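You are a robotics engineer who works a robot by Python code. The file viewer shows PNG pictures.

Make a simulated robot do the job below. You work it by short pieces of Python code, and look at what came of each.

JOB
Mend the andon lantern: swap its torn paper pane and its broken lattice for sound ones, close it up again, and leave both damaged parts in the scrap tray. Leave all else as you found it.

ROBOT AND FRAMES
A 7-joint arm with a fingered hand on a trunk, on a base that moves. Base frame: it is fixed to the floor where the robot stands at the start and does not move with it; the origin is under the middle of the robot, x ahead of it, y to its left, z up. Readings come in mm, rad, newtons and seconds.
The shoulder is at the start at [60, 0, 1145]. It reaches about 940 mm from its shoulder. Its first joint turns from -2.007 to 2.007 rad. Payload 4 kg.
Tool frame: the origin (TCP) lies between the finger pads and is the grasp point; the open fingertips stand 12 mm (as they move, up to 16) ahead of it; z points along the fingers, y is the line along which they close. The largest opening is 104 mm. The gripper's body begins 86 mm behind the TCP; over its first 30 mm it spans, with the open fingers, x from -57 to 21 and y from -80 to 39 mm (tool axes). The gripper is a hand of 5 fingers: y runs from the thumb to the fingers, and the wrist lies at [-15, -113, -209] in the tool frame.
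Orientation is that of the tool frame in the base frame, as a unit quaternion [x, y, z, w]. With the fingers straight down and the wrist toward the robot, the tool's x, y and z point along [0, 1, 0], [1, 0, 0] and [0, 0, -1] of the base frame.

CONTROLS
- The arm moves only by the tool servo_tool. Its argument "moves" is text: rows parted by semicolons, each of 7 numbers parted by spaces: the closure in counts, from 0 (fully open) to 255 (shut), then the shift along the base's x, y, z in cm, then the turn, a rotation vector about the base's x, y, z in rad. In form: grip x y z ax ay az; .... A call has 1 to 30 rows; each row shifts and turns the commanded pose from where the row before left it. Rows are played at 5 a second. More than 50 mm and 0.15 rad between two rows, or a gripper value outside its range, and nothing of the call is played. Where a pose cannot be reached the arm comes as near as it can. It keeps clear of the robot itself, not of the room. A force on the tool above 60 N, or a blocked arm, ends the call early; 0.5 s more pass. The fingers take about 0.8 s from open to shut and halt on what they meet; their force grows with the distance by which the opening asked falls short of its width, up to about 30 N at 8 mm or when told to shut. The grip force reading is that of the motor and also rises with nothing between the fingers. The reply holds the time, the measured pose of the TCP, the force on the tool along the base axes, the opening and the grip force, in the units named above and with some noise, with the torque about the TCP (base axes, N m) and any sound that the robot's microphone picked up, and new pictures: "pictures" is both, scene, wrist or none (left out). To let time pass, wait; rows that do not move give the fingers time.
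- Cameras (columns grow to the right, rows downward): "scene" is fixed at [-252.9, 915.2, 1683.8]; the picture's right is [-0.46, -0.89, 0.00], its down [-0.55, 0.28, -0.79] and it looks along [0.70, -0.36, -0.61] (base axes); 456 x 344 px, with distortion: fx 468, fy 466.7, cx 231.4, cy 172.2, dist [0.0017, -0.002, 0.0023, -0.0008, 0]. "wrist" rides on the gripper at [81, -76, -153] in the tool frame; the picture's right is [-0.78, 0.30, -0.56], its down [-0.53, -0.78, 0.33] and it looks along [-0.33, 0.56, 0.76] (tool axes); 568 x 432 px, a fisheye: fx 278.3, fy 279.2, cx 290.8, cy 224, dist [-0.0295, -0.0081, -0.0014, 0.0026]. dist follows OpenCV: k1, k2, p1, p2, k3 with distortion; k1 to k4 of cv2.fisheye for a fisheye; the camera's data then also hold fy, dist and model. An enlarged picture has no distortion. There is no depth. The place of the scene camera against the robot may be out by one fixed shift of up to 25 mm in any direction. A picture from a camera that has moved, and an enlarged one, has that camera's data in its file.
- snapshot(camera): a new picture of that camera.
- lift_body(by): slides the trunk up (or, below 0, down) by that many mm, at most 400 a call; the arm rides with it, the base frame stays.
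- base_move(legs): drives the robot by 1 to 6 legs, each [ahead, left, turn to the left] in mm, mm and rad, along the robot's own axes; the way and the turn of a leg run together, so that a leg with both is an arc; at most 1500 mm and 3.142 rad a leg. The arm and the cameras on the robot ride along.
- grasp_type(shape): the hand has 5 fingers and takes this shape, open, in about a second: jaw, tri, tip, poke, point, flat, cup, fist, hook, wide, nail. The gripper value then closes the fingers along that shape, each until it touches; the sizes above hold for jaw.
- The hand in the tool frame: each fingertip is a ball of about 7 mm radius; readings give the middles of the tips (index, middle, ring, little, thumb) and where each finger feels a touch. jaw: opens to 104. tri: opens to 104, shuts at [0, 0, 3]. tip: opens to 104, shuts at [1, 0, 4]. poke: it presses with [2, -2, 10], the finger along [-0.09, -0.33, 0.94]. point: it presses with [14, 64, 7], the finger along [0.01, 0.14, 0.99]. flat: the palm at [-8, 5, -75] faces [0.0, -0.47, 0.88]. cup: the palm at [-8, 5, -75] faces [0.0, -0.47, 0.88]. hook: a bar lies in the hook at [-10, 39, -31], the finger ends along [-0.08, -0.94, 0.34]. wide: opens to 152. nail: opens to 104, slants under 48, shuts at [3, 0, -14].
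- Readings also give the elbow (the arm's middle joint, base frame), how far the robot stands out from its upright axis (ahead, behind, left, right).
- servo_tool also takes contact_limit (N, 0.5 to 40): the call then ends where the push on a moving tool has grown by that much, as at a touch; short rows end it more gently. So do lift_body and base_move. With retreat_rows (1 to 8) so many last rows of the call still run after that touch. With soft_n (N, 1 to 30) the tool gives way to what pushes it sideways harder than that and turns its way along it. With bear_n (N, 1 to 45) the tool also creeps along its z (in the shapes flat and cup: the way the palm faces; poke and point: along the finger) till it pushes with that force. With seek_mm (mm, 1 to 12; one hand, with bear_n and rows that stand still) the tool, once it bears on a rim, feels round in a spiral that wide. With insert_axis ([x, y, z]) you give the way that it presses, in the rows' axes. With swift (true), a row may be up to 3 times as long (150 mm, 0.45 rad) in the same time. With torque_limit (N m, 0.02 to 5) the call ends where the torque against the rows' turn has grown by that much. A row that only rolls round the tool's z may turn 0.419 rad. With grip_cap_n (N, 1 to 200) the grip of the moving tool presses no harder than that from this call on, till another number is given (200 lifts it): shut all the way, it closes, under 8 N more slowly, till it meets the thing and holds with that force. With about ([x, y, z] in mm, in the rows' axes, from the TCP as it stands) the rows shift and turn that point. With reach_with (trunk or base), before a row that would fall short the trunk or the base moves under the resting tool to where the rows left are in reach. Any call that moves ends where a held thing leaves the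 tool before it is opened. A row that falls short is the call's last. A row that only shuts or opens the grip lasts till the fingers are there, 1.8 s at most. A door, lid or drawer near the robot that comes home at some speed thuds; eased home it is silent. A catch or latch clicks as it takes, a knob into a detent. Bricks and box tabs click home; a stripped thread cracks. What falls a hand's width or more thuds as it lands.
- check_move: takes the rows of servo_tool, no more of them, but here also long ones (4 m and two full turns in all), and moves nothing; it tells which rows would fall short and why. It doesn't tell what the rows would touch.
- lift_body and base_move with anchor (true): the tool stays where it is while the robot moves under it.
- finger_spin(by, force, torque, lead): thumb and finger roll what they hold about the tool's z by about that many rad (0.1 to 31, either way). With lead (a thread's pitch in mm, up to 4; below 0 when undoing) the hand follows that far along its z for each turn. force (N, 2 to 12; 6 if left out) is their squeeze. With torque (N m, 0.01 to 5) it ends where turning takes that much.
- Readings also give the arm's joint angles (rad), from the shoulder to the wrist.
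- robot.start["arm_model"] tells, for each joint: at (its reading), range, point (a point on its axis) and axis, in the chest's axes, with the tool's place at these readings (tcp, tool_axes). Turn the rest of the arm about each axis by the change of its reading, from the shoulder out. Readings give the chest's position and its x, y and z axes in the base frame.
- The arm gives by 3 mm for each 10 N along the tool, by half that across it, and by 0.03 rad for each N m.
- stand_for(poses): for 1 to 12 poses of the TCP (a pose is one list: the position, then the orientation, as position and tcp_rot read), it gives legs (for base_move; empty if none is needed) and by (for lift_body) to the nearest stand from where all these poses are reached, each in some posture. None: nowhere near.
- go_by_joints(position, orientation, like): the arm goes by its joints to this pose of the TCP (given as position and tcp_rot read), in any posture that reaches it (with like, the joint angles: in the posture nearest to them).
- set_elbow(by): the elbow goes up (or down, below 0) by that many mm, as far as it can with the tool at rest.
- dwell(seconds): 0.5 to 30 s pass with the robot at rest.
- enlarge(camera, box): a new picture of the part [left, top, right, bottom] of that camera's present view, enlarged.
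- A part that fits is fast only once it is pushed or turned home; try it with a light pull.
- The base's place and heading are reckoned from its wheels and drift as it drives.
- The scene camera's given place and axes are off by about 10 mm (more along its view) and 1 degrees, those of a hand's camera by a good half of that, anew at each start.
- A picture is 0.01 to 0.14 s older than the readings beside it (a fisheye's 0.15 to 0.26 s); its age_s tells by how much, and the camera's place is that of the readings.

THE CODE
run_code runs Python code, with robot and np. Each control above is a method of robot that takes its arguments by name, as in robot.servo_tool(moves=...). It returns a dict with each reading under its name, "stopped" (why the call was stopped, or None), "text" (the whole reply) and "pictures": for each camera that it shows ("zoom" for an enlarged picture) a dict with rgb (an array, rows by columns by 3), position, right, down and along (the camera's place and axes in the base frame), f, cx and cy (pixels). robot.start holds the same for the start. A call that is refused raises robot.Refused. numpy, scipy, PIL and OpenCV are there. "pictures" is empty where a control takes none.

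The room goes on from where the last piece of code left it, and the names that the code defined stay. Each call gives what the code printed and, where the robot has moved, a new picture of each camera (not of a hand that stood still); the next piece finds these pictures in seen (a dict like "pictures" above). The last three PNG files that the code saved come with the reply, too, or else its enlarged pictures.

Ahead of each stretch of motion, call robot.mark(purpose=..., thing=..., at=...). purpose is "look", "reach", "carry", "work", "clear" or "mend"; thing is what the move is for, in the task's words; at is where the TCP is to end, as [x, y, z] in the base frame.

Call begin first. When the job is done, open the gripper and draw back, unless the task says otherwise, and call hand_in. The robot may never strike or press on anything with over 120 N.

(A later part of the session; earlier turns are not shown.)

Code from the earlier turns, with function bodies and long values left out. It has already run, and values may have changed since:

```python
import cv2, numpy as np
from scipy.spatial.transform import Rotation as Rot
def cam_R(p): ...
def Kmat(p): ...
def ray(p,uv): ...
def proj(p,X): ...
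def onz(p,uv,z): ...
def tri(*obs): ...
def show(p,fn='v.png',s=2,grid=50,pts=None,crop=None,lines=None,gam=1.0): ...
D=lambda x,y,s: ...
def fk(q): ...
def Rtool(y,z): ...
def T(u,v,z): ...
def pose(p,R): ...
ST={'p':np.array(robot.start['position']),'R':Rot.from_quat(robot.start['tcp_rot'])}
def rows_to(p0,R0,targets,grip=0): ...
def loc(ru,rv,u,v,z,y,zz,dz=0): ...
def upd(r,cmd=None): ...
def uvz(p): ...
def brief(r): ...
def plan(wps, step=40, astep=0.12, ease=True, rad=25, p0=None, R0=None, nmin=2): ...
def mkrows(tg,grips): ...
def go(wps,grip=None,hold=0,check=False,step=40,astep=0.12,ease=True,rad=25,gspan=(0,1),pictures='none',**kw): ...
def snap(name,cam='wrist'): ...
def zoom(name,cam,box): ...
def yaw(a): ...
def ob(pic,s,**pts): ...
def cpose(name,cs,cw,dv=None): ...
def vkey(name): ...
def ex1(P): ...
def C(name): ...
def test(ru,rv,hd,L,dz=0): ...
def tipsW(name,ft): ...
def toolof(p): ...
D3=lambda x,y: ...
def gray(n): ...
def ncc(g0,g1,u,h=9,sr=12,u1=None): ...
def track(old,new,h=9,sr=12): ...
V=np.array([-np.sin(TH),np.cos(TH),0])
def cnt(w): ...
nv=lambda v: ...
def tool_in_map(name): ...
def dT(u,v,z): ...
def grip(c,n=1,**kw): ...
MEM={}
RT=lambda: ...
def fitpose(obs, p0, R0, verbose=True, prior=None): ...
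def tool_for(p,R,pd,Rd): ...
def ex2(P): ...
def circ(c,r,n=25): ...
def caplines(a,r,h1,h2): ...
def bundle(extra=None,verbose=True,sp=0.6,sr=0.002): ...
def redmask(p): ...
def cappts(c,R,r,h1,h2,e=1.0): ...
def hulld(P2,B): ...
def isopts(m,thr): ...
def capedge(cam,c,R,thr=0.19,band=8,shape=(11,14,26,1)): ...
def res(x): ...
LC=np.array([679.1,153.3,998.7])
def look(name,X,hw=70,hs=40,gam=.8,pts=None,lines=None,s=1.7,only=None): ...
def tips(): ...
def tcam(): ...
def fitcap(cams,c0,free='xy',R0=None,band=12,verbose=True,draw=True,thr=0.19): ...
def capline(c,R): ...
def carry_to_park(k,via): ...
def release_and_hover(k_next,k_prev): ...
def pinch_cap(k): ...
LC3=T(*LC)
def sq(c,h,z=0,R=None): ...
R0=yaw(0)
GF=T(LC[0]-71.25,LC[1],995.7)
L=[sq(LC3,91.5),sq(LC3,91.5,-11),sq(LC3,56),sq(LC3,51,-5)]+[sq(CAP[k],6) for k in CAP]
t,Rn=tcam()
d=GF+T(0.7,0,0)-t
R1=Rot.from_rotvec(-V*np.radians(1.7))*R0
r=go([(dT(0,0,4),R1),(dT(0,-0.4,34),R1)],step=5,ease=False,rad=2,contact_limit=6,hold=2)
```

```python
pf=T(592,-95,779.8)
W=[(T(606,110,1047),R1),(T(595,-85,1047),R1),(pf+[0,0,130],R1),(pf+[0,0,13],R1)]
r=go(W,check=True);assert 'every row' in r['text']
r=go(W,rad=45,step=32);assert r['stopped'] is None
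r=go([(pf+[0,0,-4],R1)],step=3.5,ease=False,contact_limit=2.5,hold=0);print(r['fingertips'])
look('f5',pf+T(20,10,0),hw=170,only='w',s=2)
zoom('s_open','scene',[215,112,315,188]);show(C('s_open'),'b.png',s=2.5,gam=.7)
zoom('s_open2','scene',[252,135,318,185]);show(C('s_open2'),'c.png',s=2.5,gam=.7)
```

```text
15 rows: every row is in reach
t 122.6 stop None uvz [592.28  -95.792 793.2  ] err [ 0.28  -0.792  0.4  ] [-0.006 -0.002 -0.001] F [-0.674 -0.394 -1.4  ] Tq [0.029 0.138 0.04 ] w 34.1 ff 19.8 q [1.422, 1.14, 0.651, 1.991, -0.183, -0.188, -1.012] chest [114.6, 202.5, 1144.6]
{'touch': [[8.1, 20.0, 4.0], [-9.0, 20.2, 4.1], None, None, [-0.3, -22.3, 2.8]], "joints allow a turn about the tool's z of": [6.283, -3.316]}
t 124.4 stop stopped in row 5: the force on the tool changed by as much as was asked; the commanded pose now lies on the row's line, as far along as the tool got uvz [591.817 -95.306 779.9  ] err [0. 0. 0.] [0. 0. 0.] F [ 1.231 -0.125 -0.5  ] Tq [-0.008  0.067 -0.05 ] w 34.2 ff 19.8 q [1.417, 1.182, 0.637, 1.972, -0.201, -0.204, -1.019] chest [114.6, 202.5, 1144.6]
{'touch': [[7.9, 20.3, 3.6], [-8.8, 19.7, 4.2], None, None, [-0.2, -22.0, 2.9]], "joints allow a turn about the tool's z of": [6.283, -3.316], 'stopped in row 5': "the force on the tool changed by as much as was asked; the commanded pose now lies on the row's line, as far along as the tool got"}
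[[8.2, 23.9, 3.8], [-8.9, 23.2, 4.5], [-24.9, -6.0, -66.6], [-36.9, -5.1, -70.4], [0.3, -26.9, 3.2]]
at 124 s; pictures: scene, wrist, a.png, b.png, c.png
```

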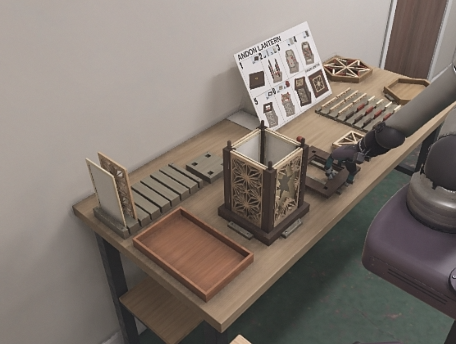

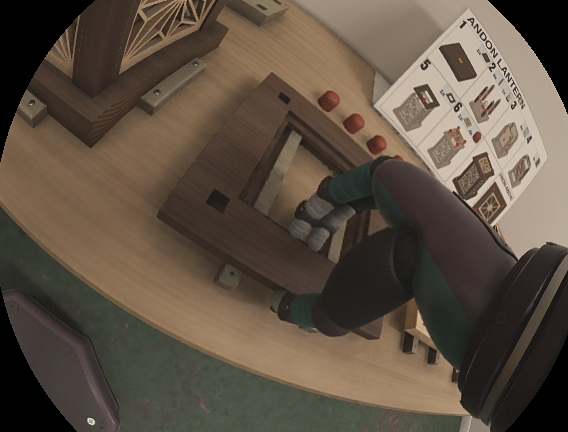

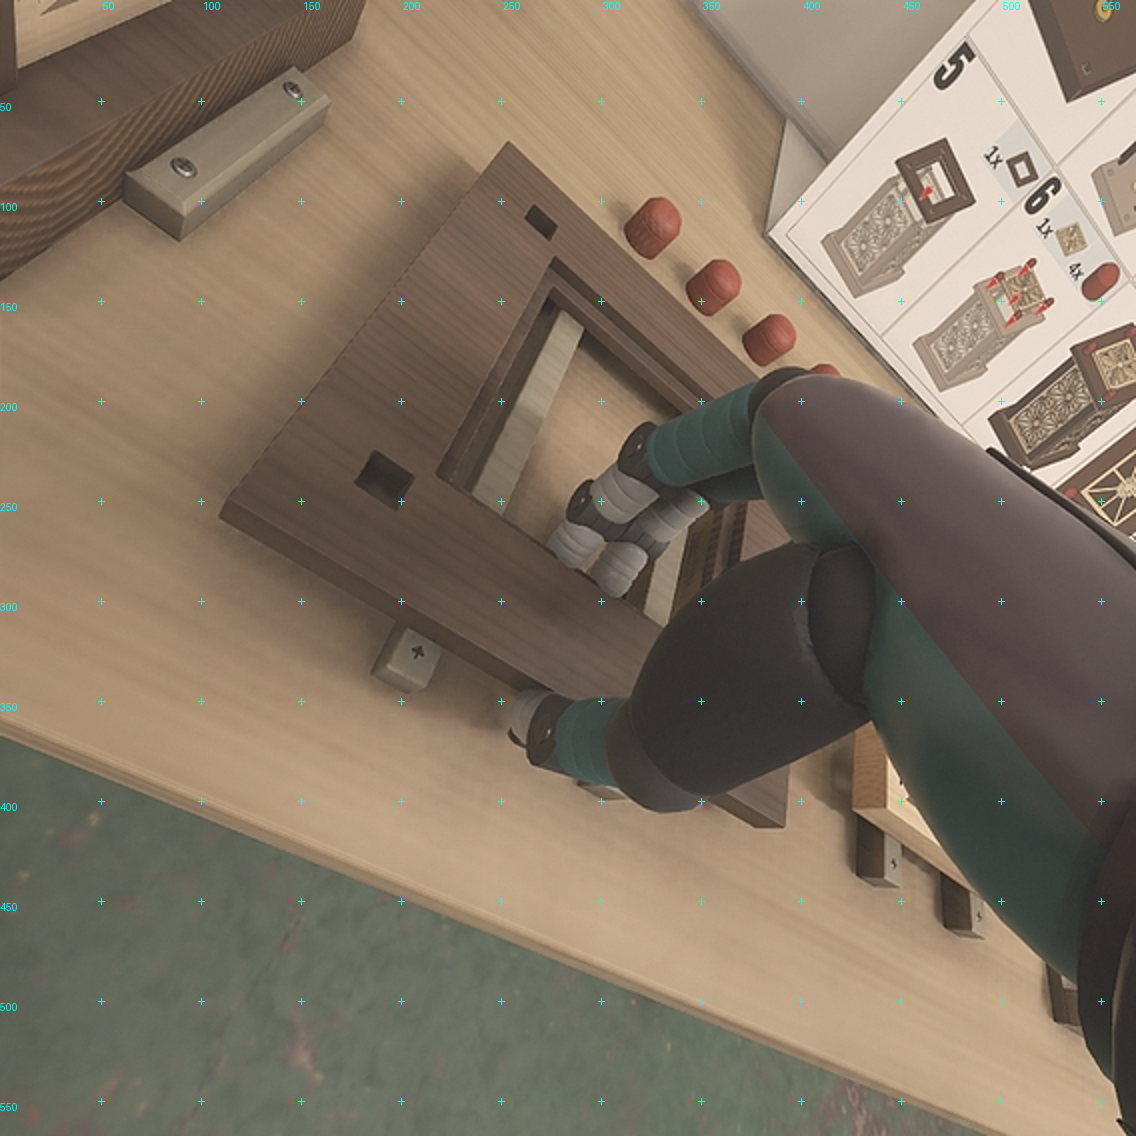

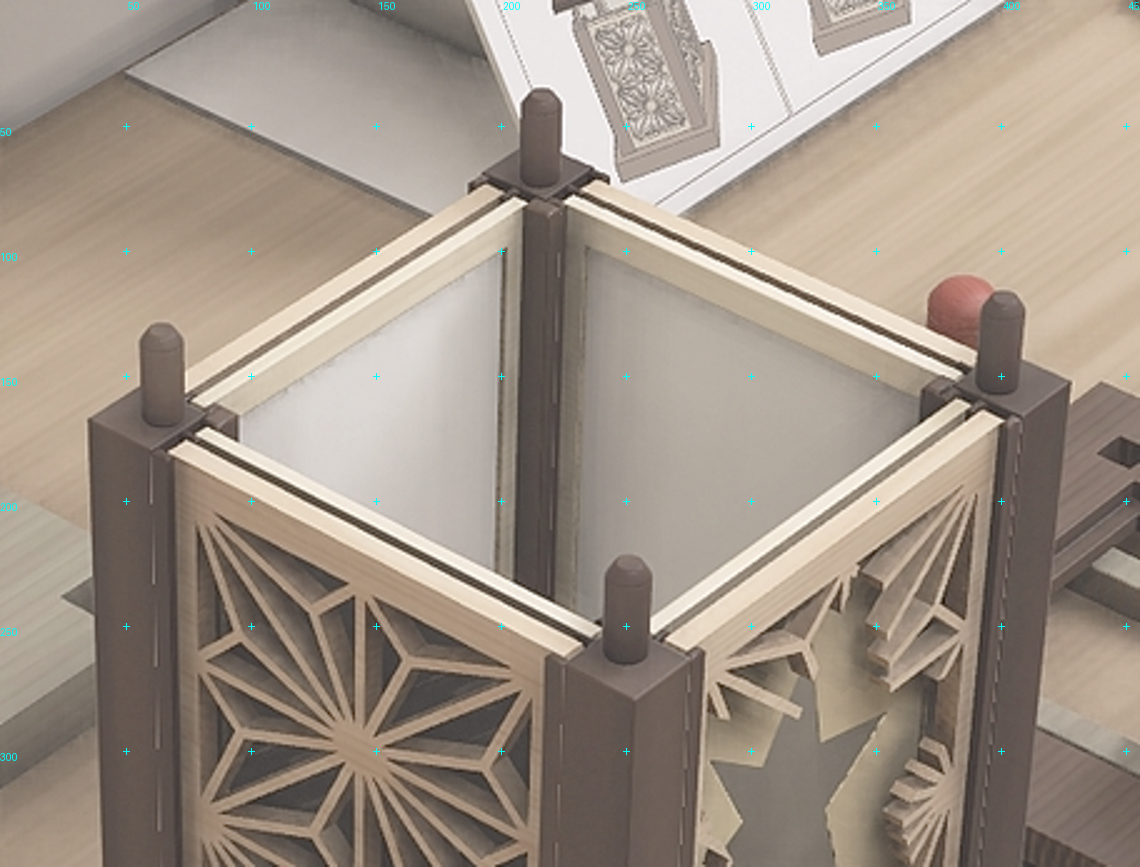

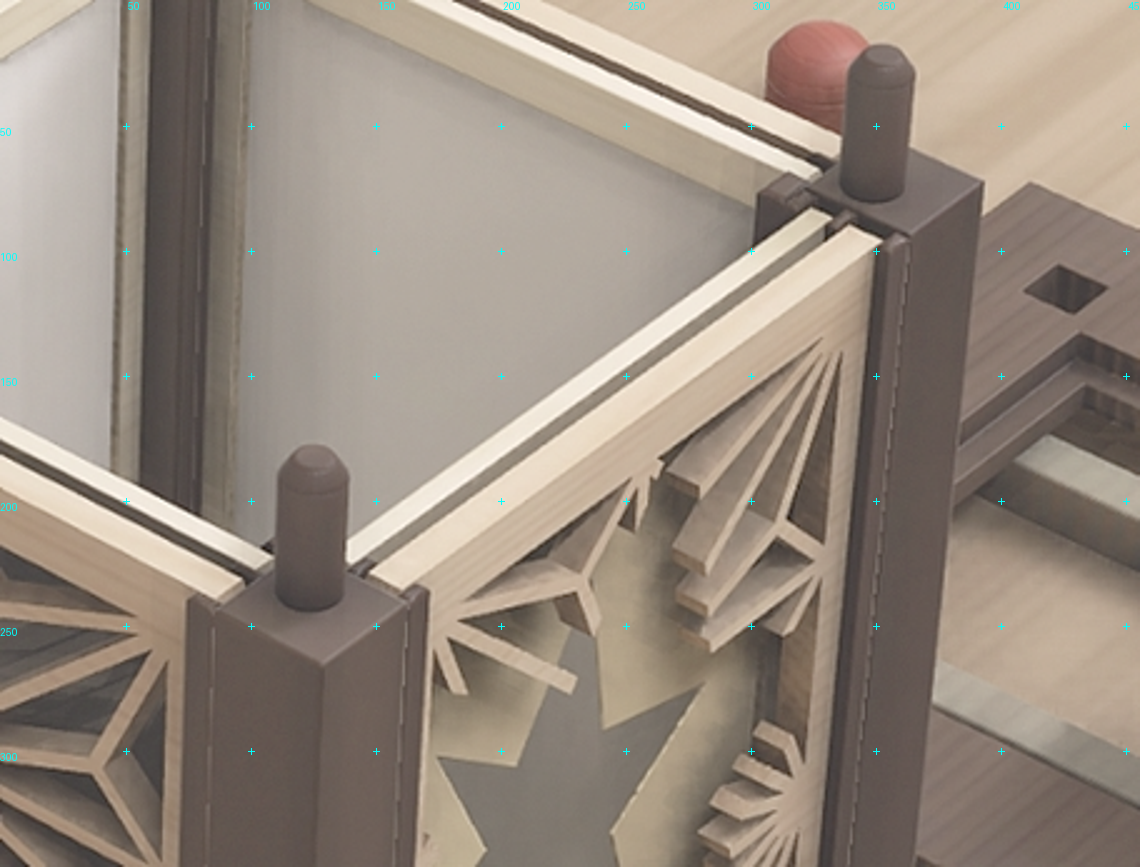

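```python
MEM['fr_park']=(ST['cp'].copy(),ST['cR'],ST['p'].copy(),tcam())
zs=LC[2]-11
c2=C('s_open2');c1=C('s_open')
def pz(c,u,s,z): return uvz(onz(c,D(*u,s),z))-[LC[0],LC[1],0]
for n,u in [('post NL corner',(323,666)),('post NR corner',(985,183)),('NL near edge end',(405,604)),('NL left edge end',(217,614)),('NR near edge start',(907,237)),('NR inner',(808,183))]: print(n,pz(c2,u,2.5,zs))
for z in [zs,zs-1]:
  print(z)
  for n,u in [('lat out R',(880,240)),('lat in R',(851,225)),('pane out R',(831,218)),('pane in R',(812,208)),('lat out L',(400,592)),('lat in L',(369,575)),('pane in mid',(560,391)),('pane out mid',(560,415)),('lat in mid',(560,437)),('lat out mid',(560,476))]: print(n,pz(c2,u,2.5,z))
  for n,u in [('left lat out F',(168,449)),('left lat in F',(187,439)),('left pane out F',(195,434)),('left pane in F',(208,427))]: print(n,pz(c1,u,2.5,z))
show(c2,'a.png',s=8,crop=(280,40,410,140),gam=.55,grid=10);show(c2,'b.png',s=8,crop=(65,190,195,290),gam=.55,grid=10);show(c1,'c.png',s=10,crop=(170,40,260,110),gam=.5,grid=10)
```

```text
post NL corner [-78.368  79.083 987.7  ]
post NR corner [-79.296 -75.835 987.7  ]
NL near edge end [-78.171  60.78  987.7  ]
NL left edge end [-60.142  79.498 987.7  ]
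NR near edge start [-78.748 -56.898 987.7  ]
NR inner [-59.681 -58.827 987.7  ]
987.7
lat out R [-76.231 -53.698 987.7  ]
lat in R [-70.801 -54.078 987.7  ]
pane out R [-67.545 -53.638 987.7  ]
pane in R [-63.936 -53.924 987.7  ]
lat out L [-75.97   59.081 987.7  ]
lat in L [-70.349  58.828 987.7  ]
pane in mid [-63.899   6.881 987.7  ]
pane out mid [-67.42   11.522 987.7  ]
lat in mid [-70.623  15.744 987.7  ]
lat out mid [-76.244  23.153 987.7  ]
left lat out F [ 55.647  75.635 987.7  ]
left lat in F [ 55.072  70.041 987.7  ]
left pane out F [ 55.034  67.451 987.7  ]
left pane in F [ 54.679  63.553 987.7  ]
986.7
lat out R [-75.449 -54.929 986.7  ]
lat in R [-70.011 -55.31  986.7  ]
pane out R [-66.751 -54.869 986.7  ]
pane in R [-63.136 -55.156 986.7  ]
lat out L [-75.187  58.017 986.7  ]
lat in L [-69.559  57.764 986.7  ]
pane in mid [-63.098   5.739 986.7  ]
pane out mid [-66.625  10.387 986.7  ]
lat in mid [-69.833  14.616 986.7  ]
lat out mid [-75.462  22.036 986.7  ]
left lat out F [ 56.624  74.596 986.7  ]
left lat in F [ 56.048  68.993 986.7  ]
left pane out F [ 56.011  66.4   986.7  ]
left pane in F [ 55.655  62.496 986.7  ]
at 124 s; pictures: a.png, b.png, c.png
```

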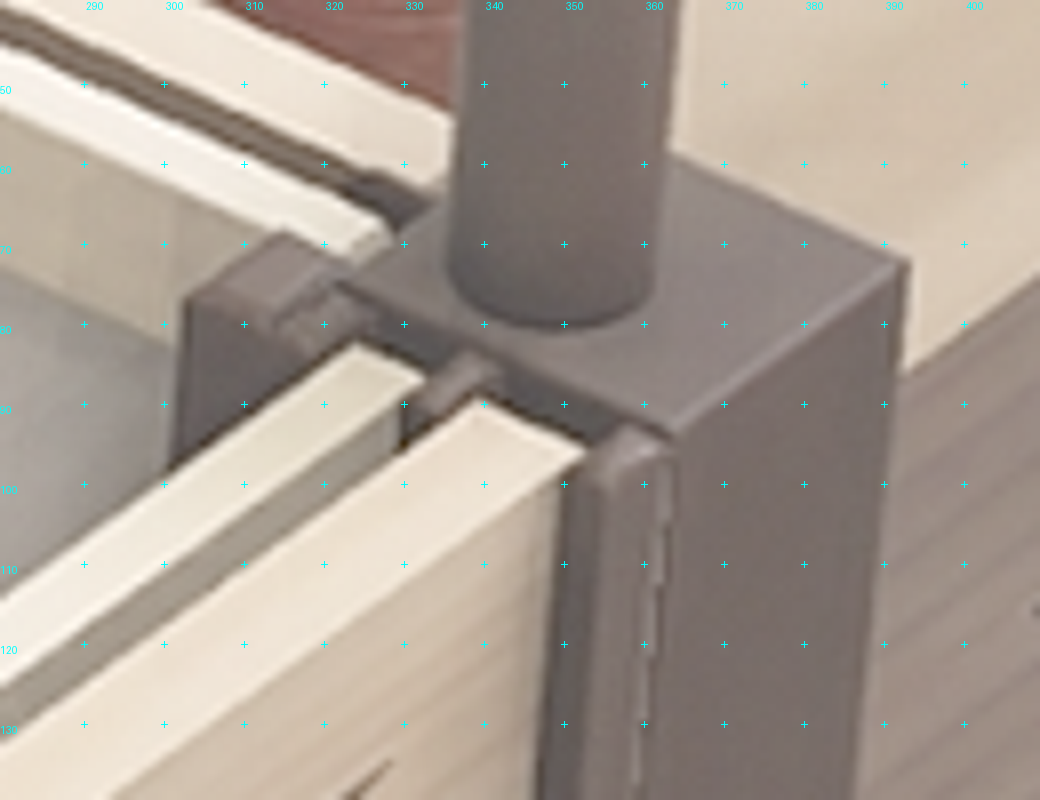

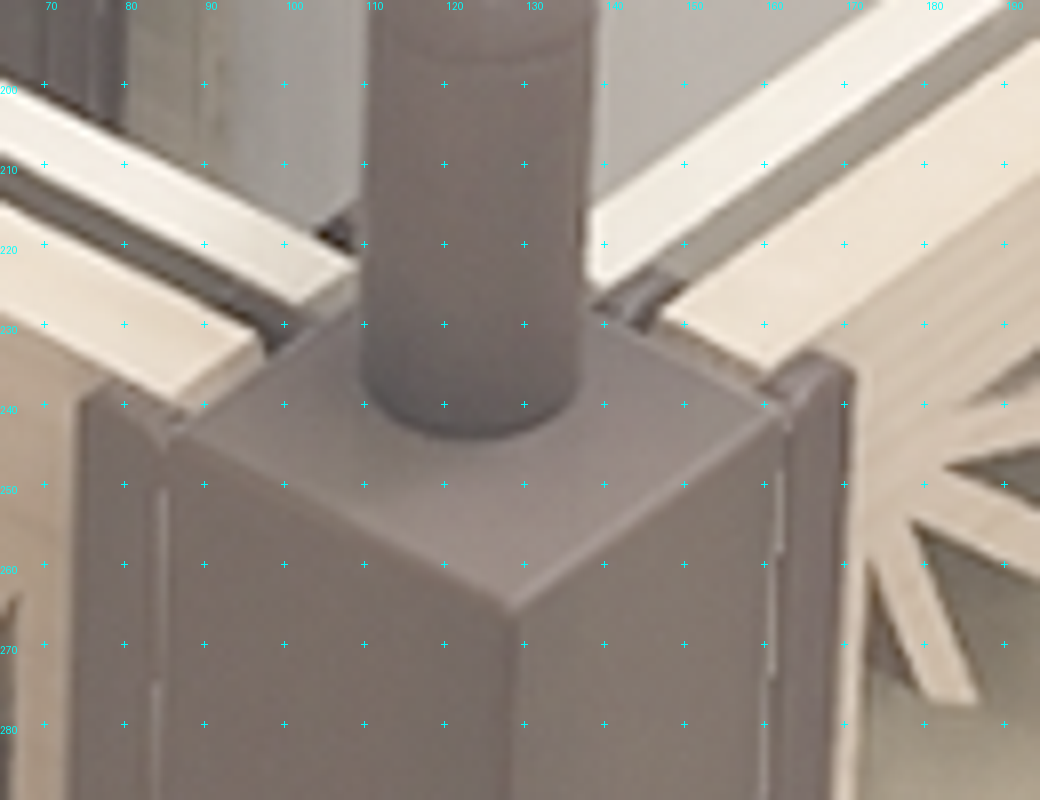

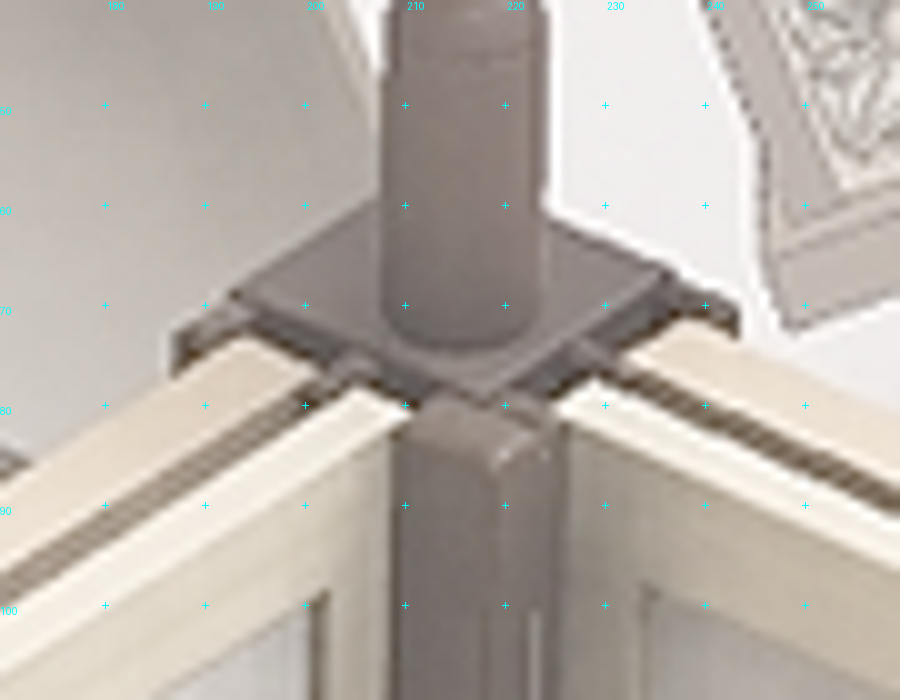

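```python
robot.mark(purpose='clear',thing='top frame',at=list(ST['cp']+[0,0,40]))
grip(cnt(55),1)
GP=T(LC[0]-68.2,LC[1],983.2)
robot.mark(purpose='reach',thing='broken lattice and torn pane',at=list(GP))
W=[(dT(0,0,70),R1),(T(600,-50,980),R0),(T(608,30,1052),R0),(GP+[0,0,66],R0),(GP+[0,0,32],R0)]
r=go(W,check=True);assert 'every row' in r['text']
r=go(W,rad=35,hold=3,grip=cnt(30),gspan=(0.25,0.7));print(r['fingertips'])
zs=987.2
def LP(u,v,z): return T(LC[0]+u,LC[1]+v,z)
def rect(u0,u1,v0,v1,z): return [LP(u0,v0,z),LP(u1,v0,z),LP(u1,v1,z),LP(u0,v1,z),LP(u0,v0,z)]
LL=[rect(-74.3,-68.7,-56.5,56.5,zs-1),rect(-65.7,-62.1,-56.5,56.5,zs-1)]+[rect(a*77.5,a*59,b*77.5,b*59,zs) for a in(-1,1) for b in (-1,1)]
look('p1',GP+T(0,15,5),hw=120,hs=45,lines=LL,pts=tips(),s=2,gam=.7);print(uvz(tcam()[0]))
u=proj(C('tmpw'),LP(-68,62,zs));zoom('p1L','wrist',[u[0]-35,u[1]-35,u[0]+35,u[1]+35]);show(C('p1L'),'c.png',s=2,gam=.5)
```

```text
t 126.0 stop None uvz [591.851 -95.212 780.   ] err [0.034 0.094 0.1  ] [ 0.002 -0.004  0.   ] F [-1.16  -0.857 -0.2  ] Tq [-0.006  0.013  0.   ] w 55.4 ff 0.0 q [1.421, 1.183, 0.641, 1.972, -0.204, -0.206, -1.021] chest [114.5, 202.5, 1144.6]
{'mean force': [-0.26, -0.16, 0.21], "joints allow a turn about the tool's z of": [6.283, -3.316]}
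[[9.2, 35.0, 3.8], [-8.0, 34.8, 3.6], [-25.1, -7.4, -56.9], [-35.7, -7.9, -61.9], [-1.3, -36.3, 2.9]]
14 rows: every row is in reach
t 130.5 stop None uvz [ 611.481  153.723 1012.9  ] err [ 0.581  0.423 -2.3  ] [ 0.002 -0.001  0.006] F [-0.512 -0.24   0.9  ] Tq [-0.008  0.067 -0.01 ] w 27.3 ff 0.0 q [0.586, 0.127, 0.546, 2.344, -0.524, 0.049, 0.449] chest [113.8, 204.8, 1145.3]
{'mean force': [0.28, 0.07, 0.06], "joints allow a turn about the tool's z of": [0.0, 0.0]}
[[8.7, 21.7, 4.4], [-7.9, 22.0, 3.2], [-24.9, -7.0, -55.1], [-35.7, -7.9, -61.9], [0.5, -21.6, 2.8]]
[ 609.865  152.651 1012.116]
at 131 s; pictures: scene, wrist, a.png, b.png, c.png
```

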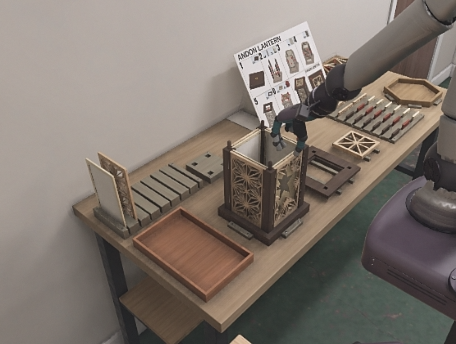

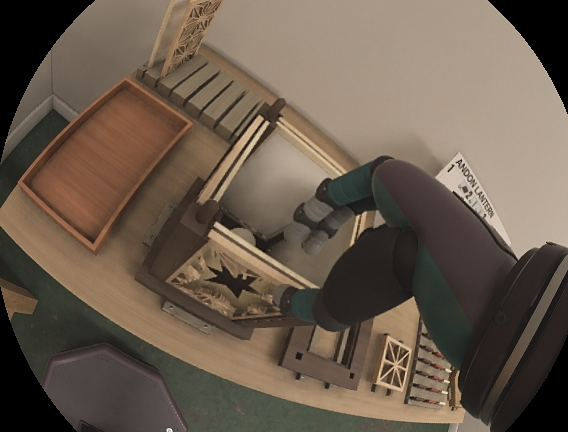

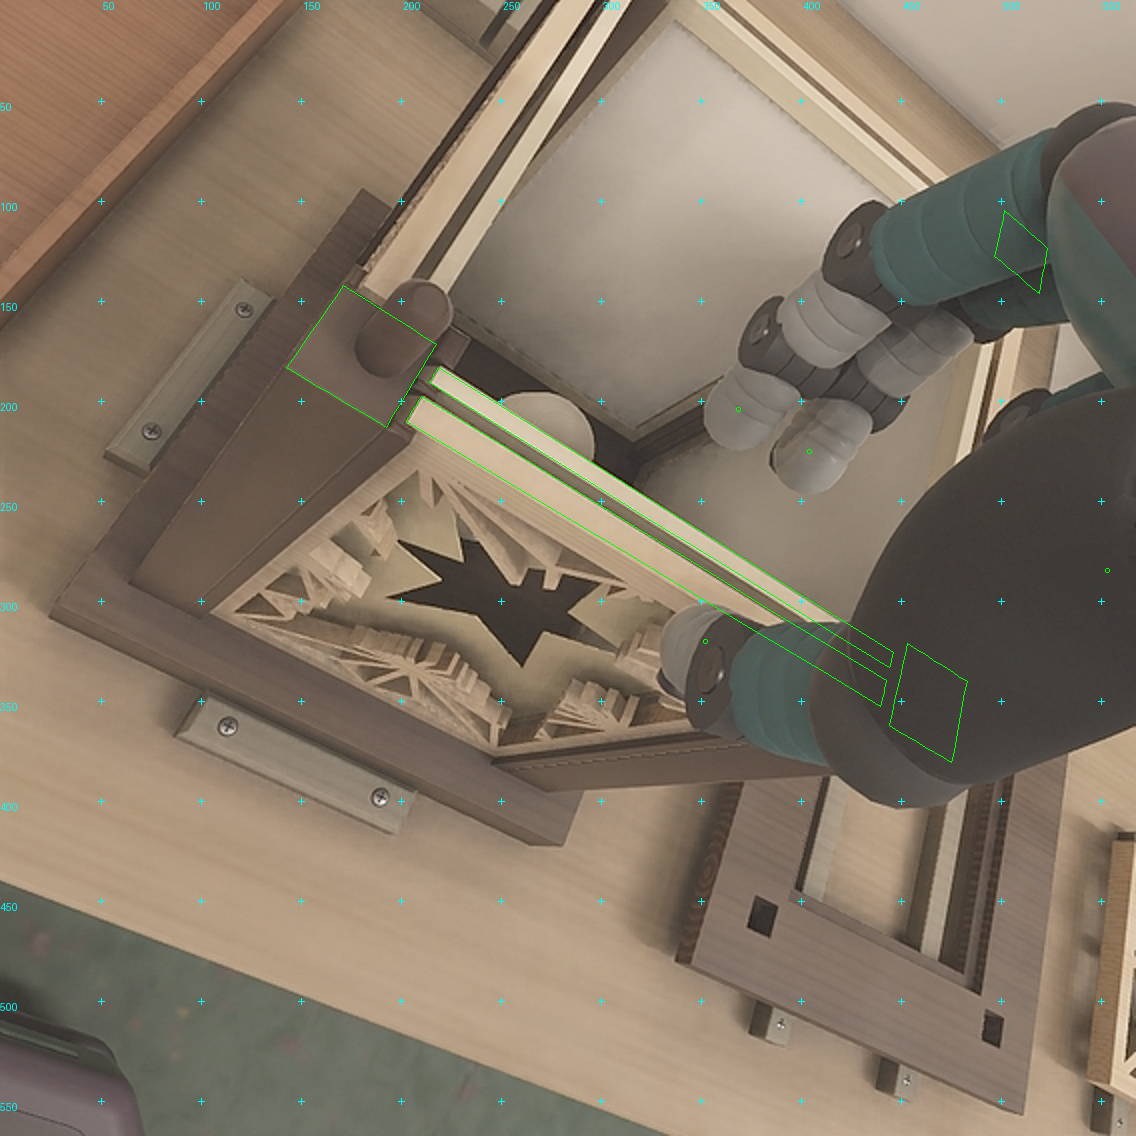

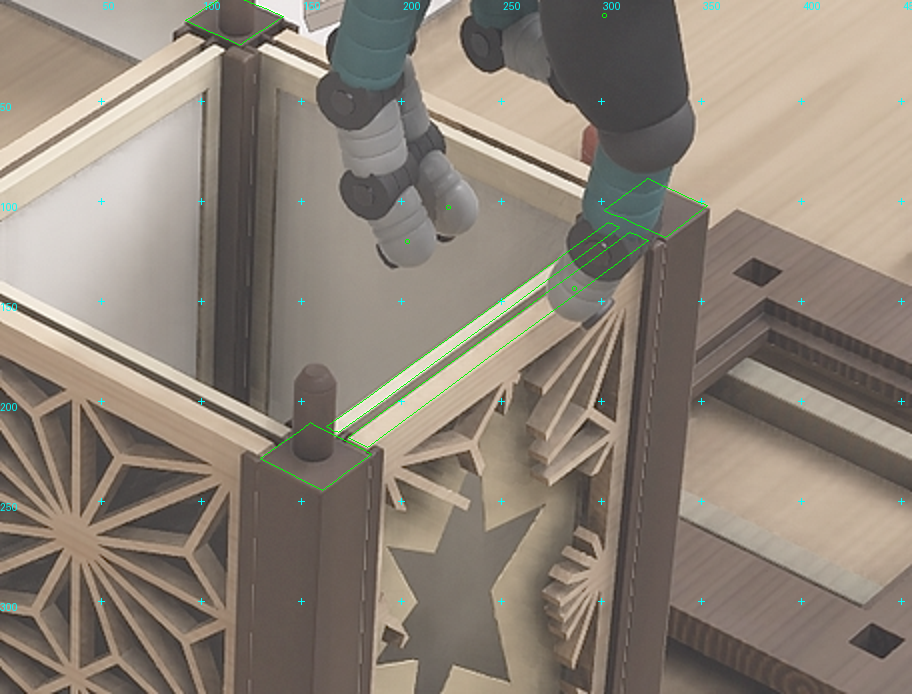

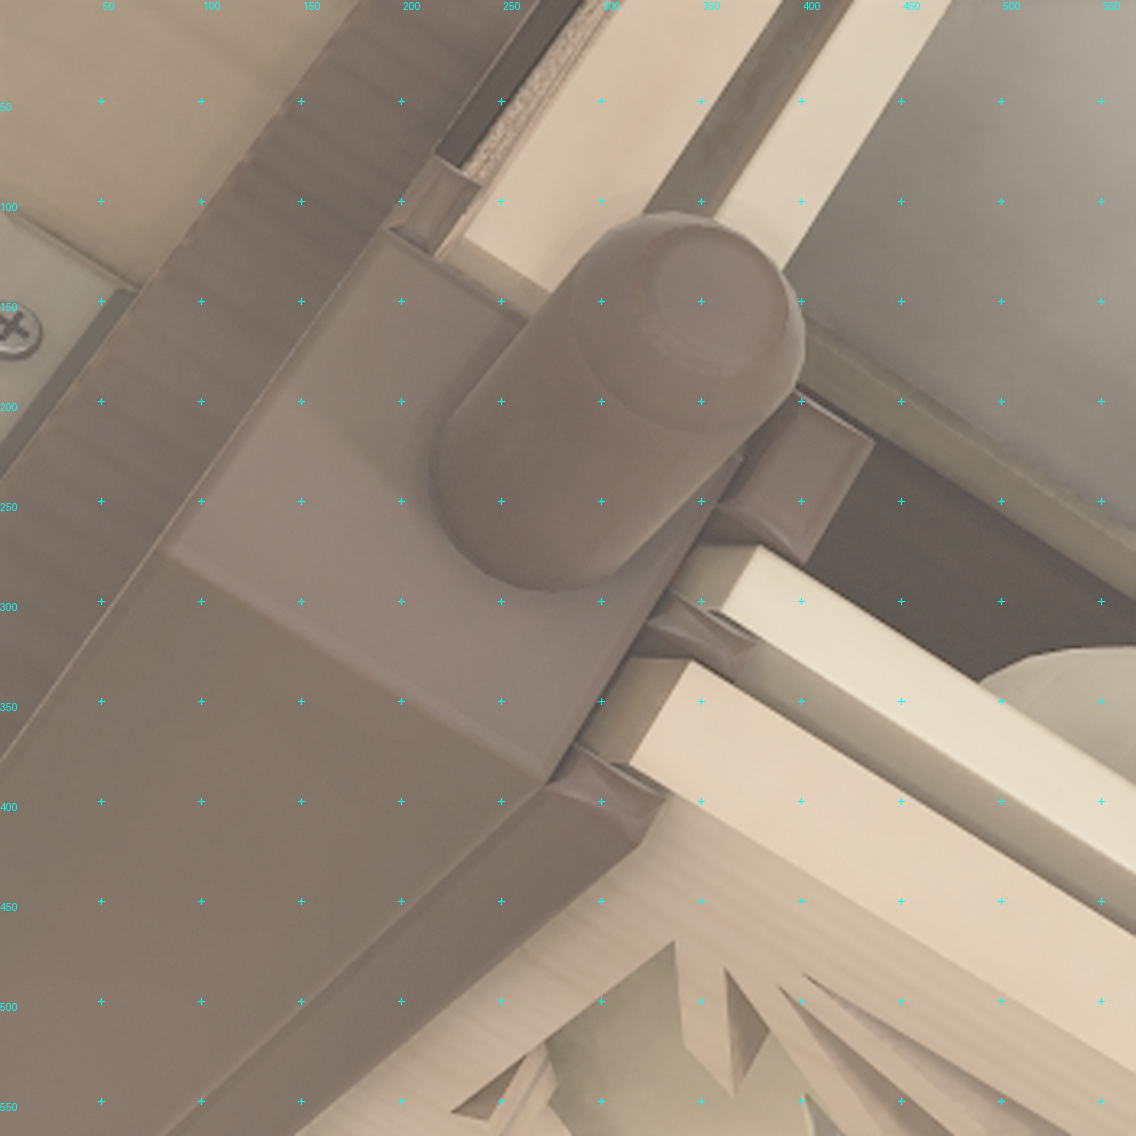

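```python
cL=C('p1L')
for z in [zs]:
  for n,u in [('post corner',(163,549)),('post near-right',(547,783)),('post inner',(742,458)),('post far-left',(388,229))]: print(n,pz(cL,u,2,z))
for z in [zs-1,zs-2]:
  print(z)
  for n,u in [('lat out',(629,764)),('lat in',(691,660)),('pane out',(722,610)),('pane in',(759,545)),('outer lip tip in',(667,796)),('outer lip tip out',(641,844)),('outer lip root',(576,745)),('rib tip',(757,644)),('rib tip2',(738,668)),('rib root1',(672,593)),('rib root2',(645,622)),('inner lip tip',(807,561)),('inner lip root',(718,508))]: print(n,pz(cL,u,2,z))
t,Rn=tcam()
d=GP+T(0.0,0,0)-t;print(uvz(d))
r=go([(ST['cp']+d*[1,1,0.4],R0),(ST['cp']+d,R0)],step=9,rad=5,grip=cnt(24));assert r['stopped'] is None
print(r['fingertips'],uvz(tcam()[0]))
```

```text
post corner [-77.546  77.712 987.2  ]
post near-right [-77.793  59.015 987.2  ]
post inner [-58.865  59.036 987.2  ]
post far-left [-58.694  77.634 987.2  ]
986.2
lat out [-74.563  56.246 986.2  ]
lat in [-68.584  56.218 986.2  ]
pane out [-65.597  56.158 986.2  ]
pane in [-61.725  56.209 986.2  ]
outer lip tip in [-74.948  54.077 986.2  ]
outer lip tip out [-77.576  54.007 986.2  ]
outer lip root [-75.091  58.672 986.2  ]
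rib tip [-66.135  54.002 986.2  ]
rib tip2 [-67.685  54.202 986.2  ]
rib root1 [-66.203  58.491 986.2  ]
rib root2 [-68.165  58.858 986.2  ]
inner lip tip [-61.093  53.924 986.2  ]
inner lip root [-61.227  58.685 986.2  ]
985.2
lat out [-74.112  56.117 985.2  ]
lat in [-68.098  56.089 985.2  ]
pane out [-65.094  56.029 985.2  ]
pane in [-61.199  56.08  985.2  ]
outer lip tip in [-74.499  53.935 985.2  ]
outer lip tip out [-77.142  53.865 985.2  ]
outer lip root [-74.643  58.557 985.2  ]
rib tip [-65.634  53.86  985.2  ]
rib tip2 [-67.194  54.061 985.2  ]
rib root1 [-65.703  58.375 985.2  ]
rib root2 [-67.677  58.745 985.2  ]
inner lip tip [-60.563  53.782 985.2  ]
inner lip root [-60.698  58.57  985.2  ]
[  1.035   0.649 -28.916]
t 132.3 stop None uvz [613.156 153.65  984.1  ] err [ 1.221 -0.299 -2.184] [0.    0.    0.006] F [-0.651  0.554  1.3  ] Tq [-0.019  0.007 -0.02 ] w 23.5 ff 0.1 q [0.079, 0.206, 0.014, 2.358, -0.508, -0.079, 0.452] chest [113.9, 204.9, 1145.3]
{"joints allow a turn about the tool's z of": [0.0, 0.0]}
[[7.5, 18.7, 3.7], [-8.8, 18.8, 4.1], [-24.9, -7.0, -55.1], [-35.7, -7.9, -61.9], [-0.4, -19.8, 3.0]] [612.507 153.107 983.883]
at 132 s; pictures: scene, wrist
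```

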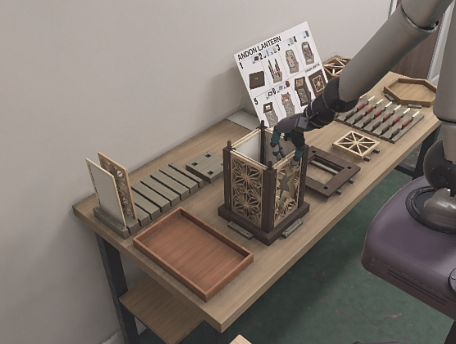

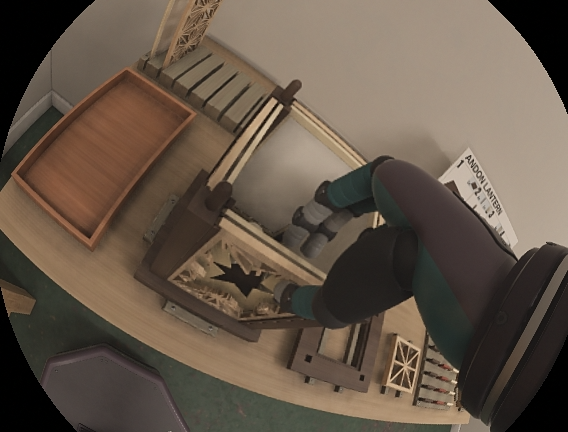

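```python
r=grip(255,3,grip_cap_n=3);print(r.get('touch'))
look('p2',GP+T(0,15,5),hw=110,only='w',lines=LL,pts=tips(),s=2,gam=.7)
```

```text
t 133.8 stop None uvz [613.216 153.522 983.7  ] err [ 1.281 -0.427 -2.584] [0.    0.    0.006] F [0.23  0.342 0.1  ] Tq [ 0.015 -0.016  0.   ] w 7.1 ff 2.9 q [0.075, 0.208, 0.009, 2.358, -0.506, -0.08, 0.45] chest [114.0, 204.9, 1145.3]
{'mean force': [0.0, 0.13, 0.38], 'touch': [[9.2, 3.7, 5.4], [-9.3, 4.5, 4.4], None, None, [-0.3, -8.2, 3.2]], "joints allow a turn about the tool's z of": [0.0, 0.0]}
[[8.7, 9.4, 5.7], [-8.8, 10.4, 3.8], [-25.0, -6.2, -59.8], [-36.5, -6.9, -65.8], [0.3, -13.9, 3.3]]
[[9.2, 3.7, 5.4], [-9.3, 4.5, 4.4], None, None, [-0.3, -8.2, 3.2]]
at 135 s; pictures: scene, wrist, a.png
```

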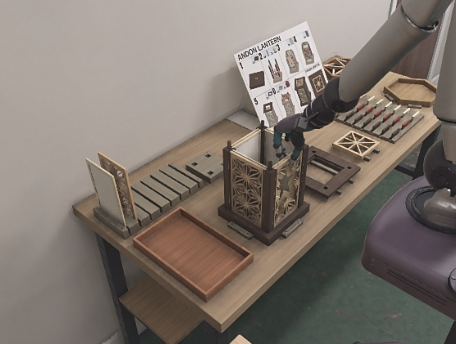

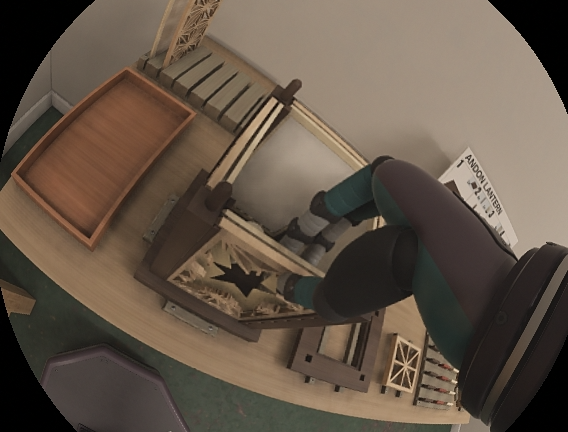

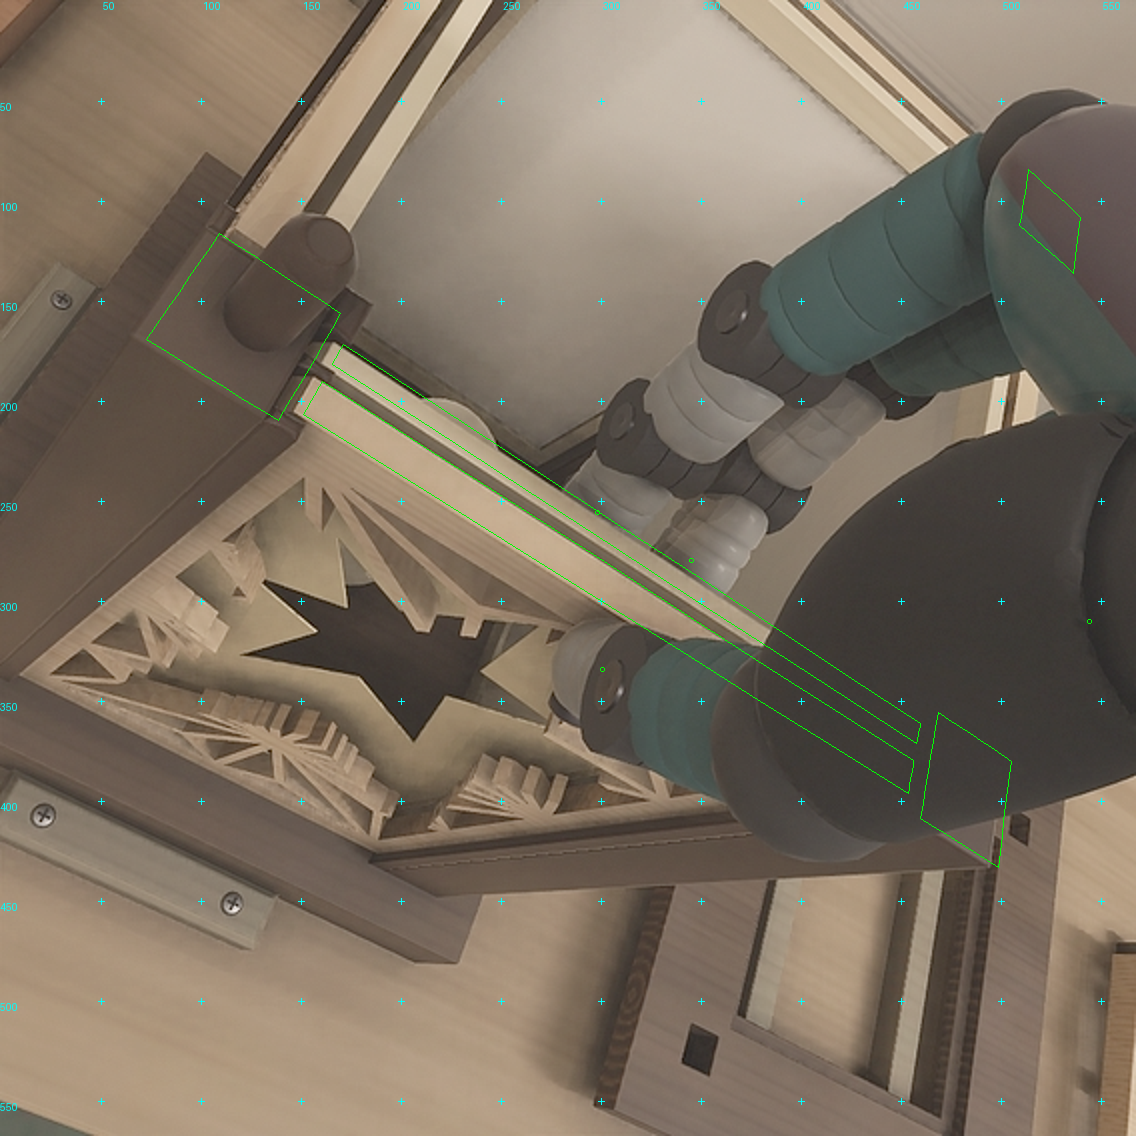

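```python
robot.mark(purpose='work',thing='broken lattice and torn pane, out of their grooves',at=list(GP+[0,0,215]))
def lift(by,**kw):
    cp,cR=ST['cp']+[0,0,by],ST['cR']
    r=robot.lift_body(by=by,**kw);upd(r,(cp,cR));brief(r);return r
r=lift(30,contact_limit=6);print(r['fingertips'])
look('p3',GP+T(0,15,25),hw=110,hs=45,lines=LL,s=2,gam=.7)
```

```text
t 137.6 stop None uvz [ 612.772  153.469 1012.9  ] err [ 0.837 -0.48  -3.384] [0.    0.    0.006] F [-0.504  0.076 -1.9  ] Tq [-0.009  0.003  0.01 ] w 5.7 ff 3.3 q [0.005, 0.208, -0.065, 2.358, -0.649, -0.087, 0.6] chest [114.9, 205.3, 1173.2]
{'touch': [[9.4, 4.3, 5.1], [-9.5, 5.1, 3.9], None, None, [-0.1, -8.5, 3.7]]}
[[9.7, 9.1, 4.3], [-8.8, 10.4, 3.8], [-25.0, -6.2, -59.8], [-36.5, -6.9, -65.8], [0.3, -13.9, 3.3]]
at 138 s; pictures: scene, wrist, a.png, b.png
```

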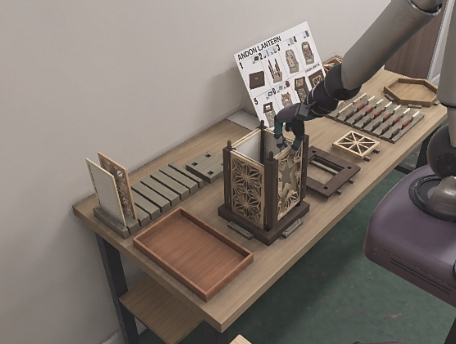

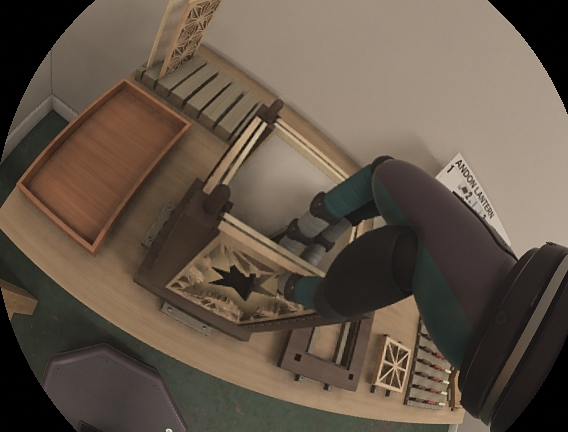

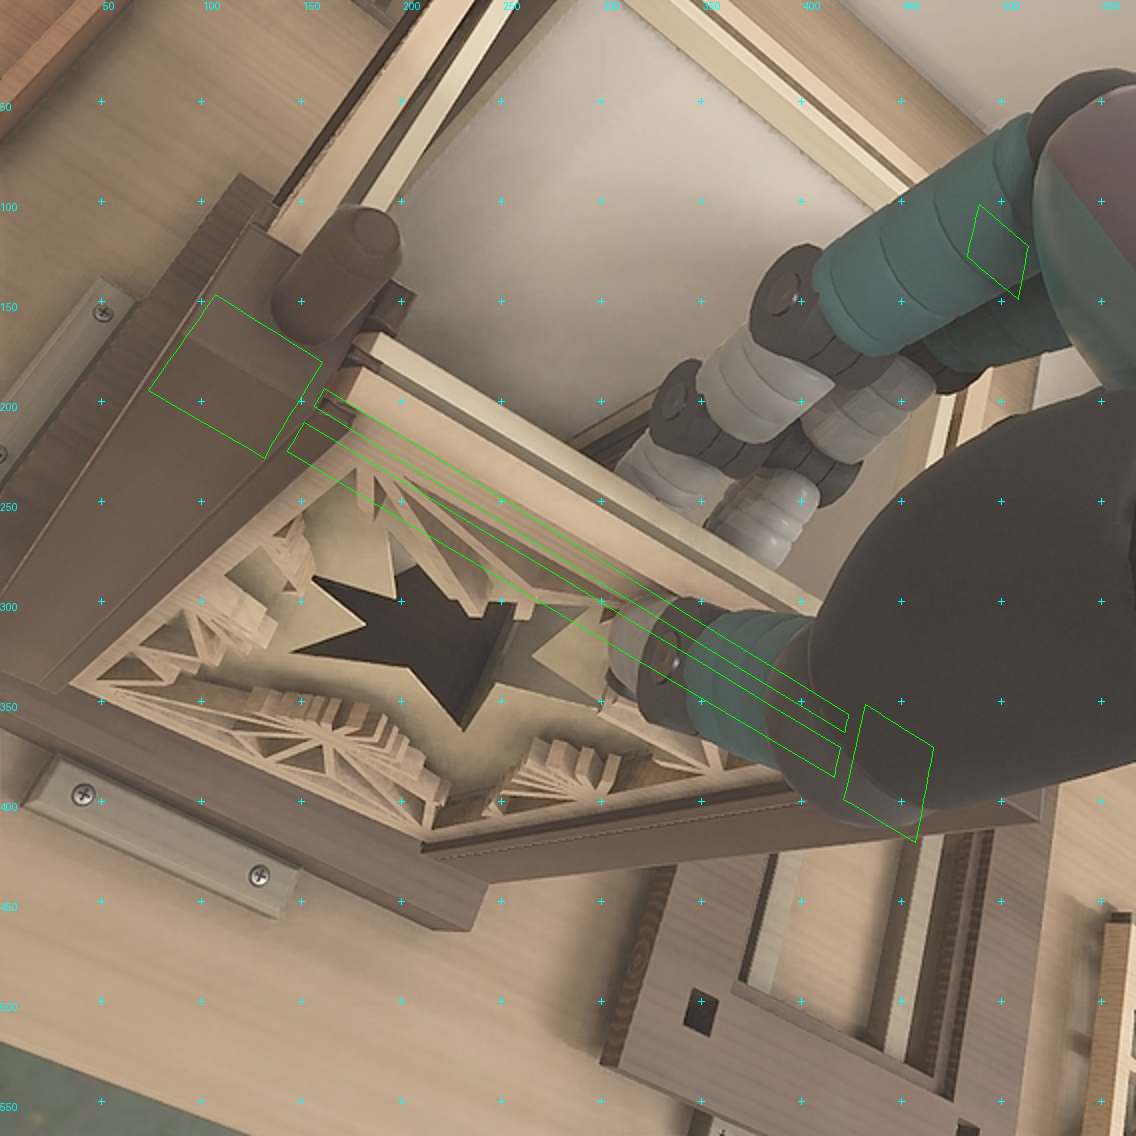

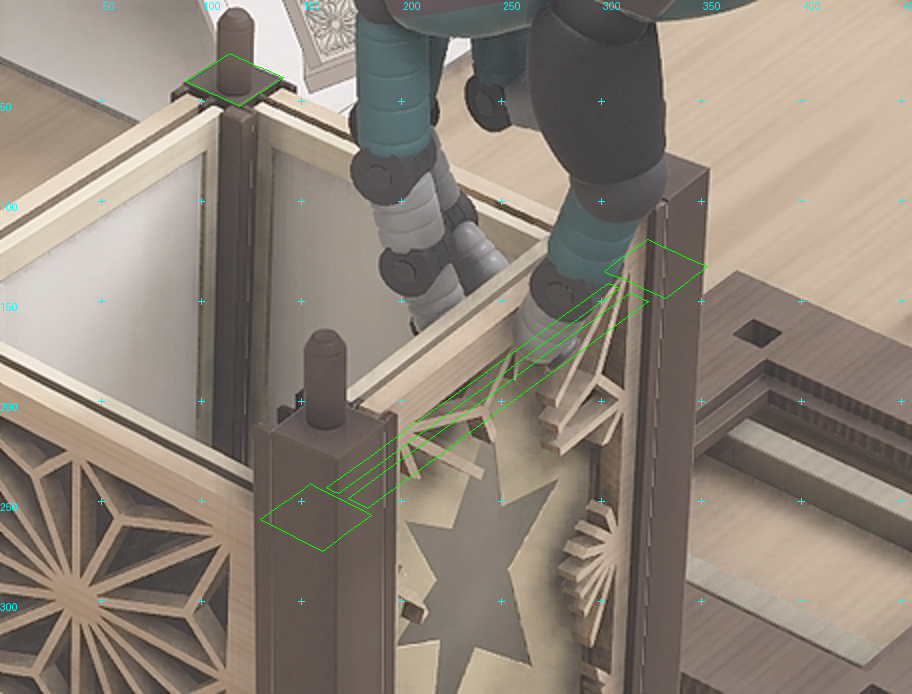

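```python
zoom('p3b','scene',[240,190,316,248]);show(C('p3b'),'a.png',s=2.5,gam=.6)
zoom('p3c','scene',[210,110,330,250]);show(C('p3c'),'b.png',s=2.5,gam=.7)
zoom('p3d','wrist',[130,240,290,360]);show(C('p3d'),'c.png',s=2,gam=.6)
```

```text
at 138 s; pictures: a.png, b.png, c.png
```

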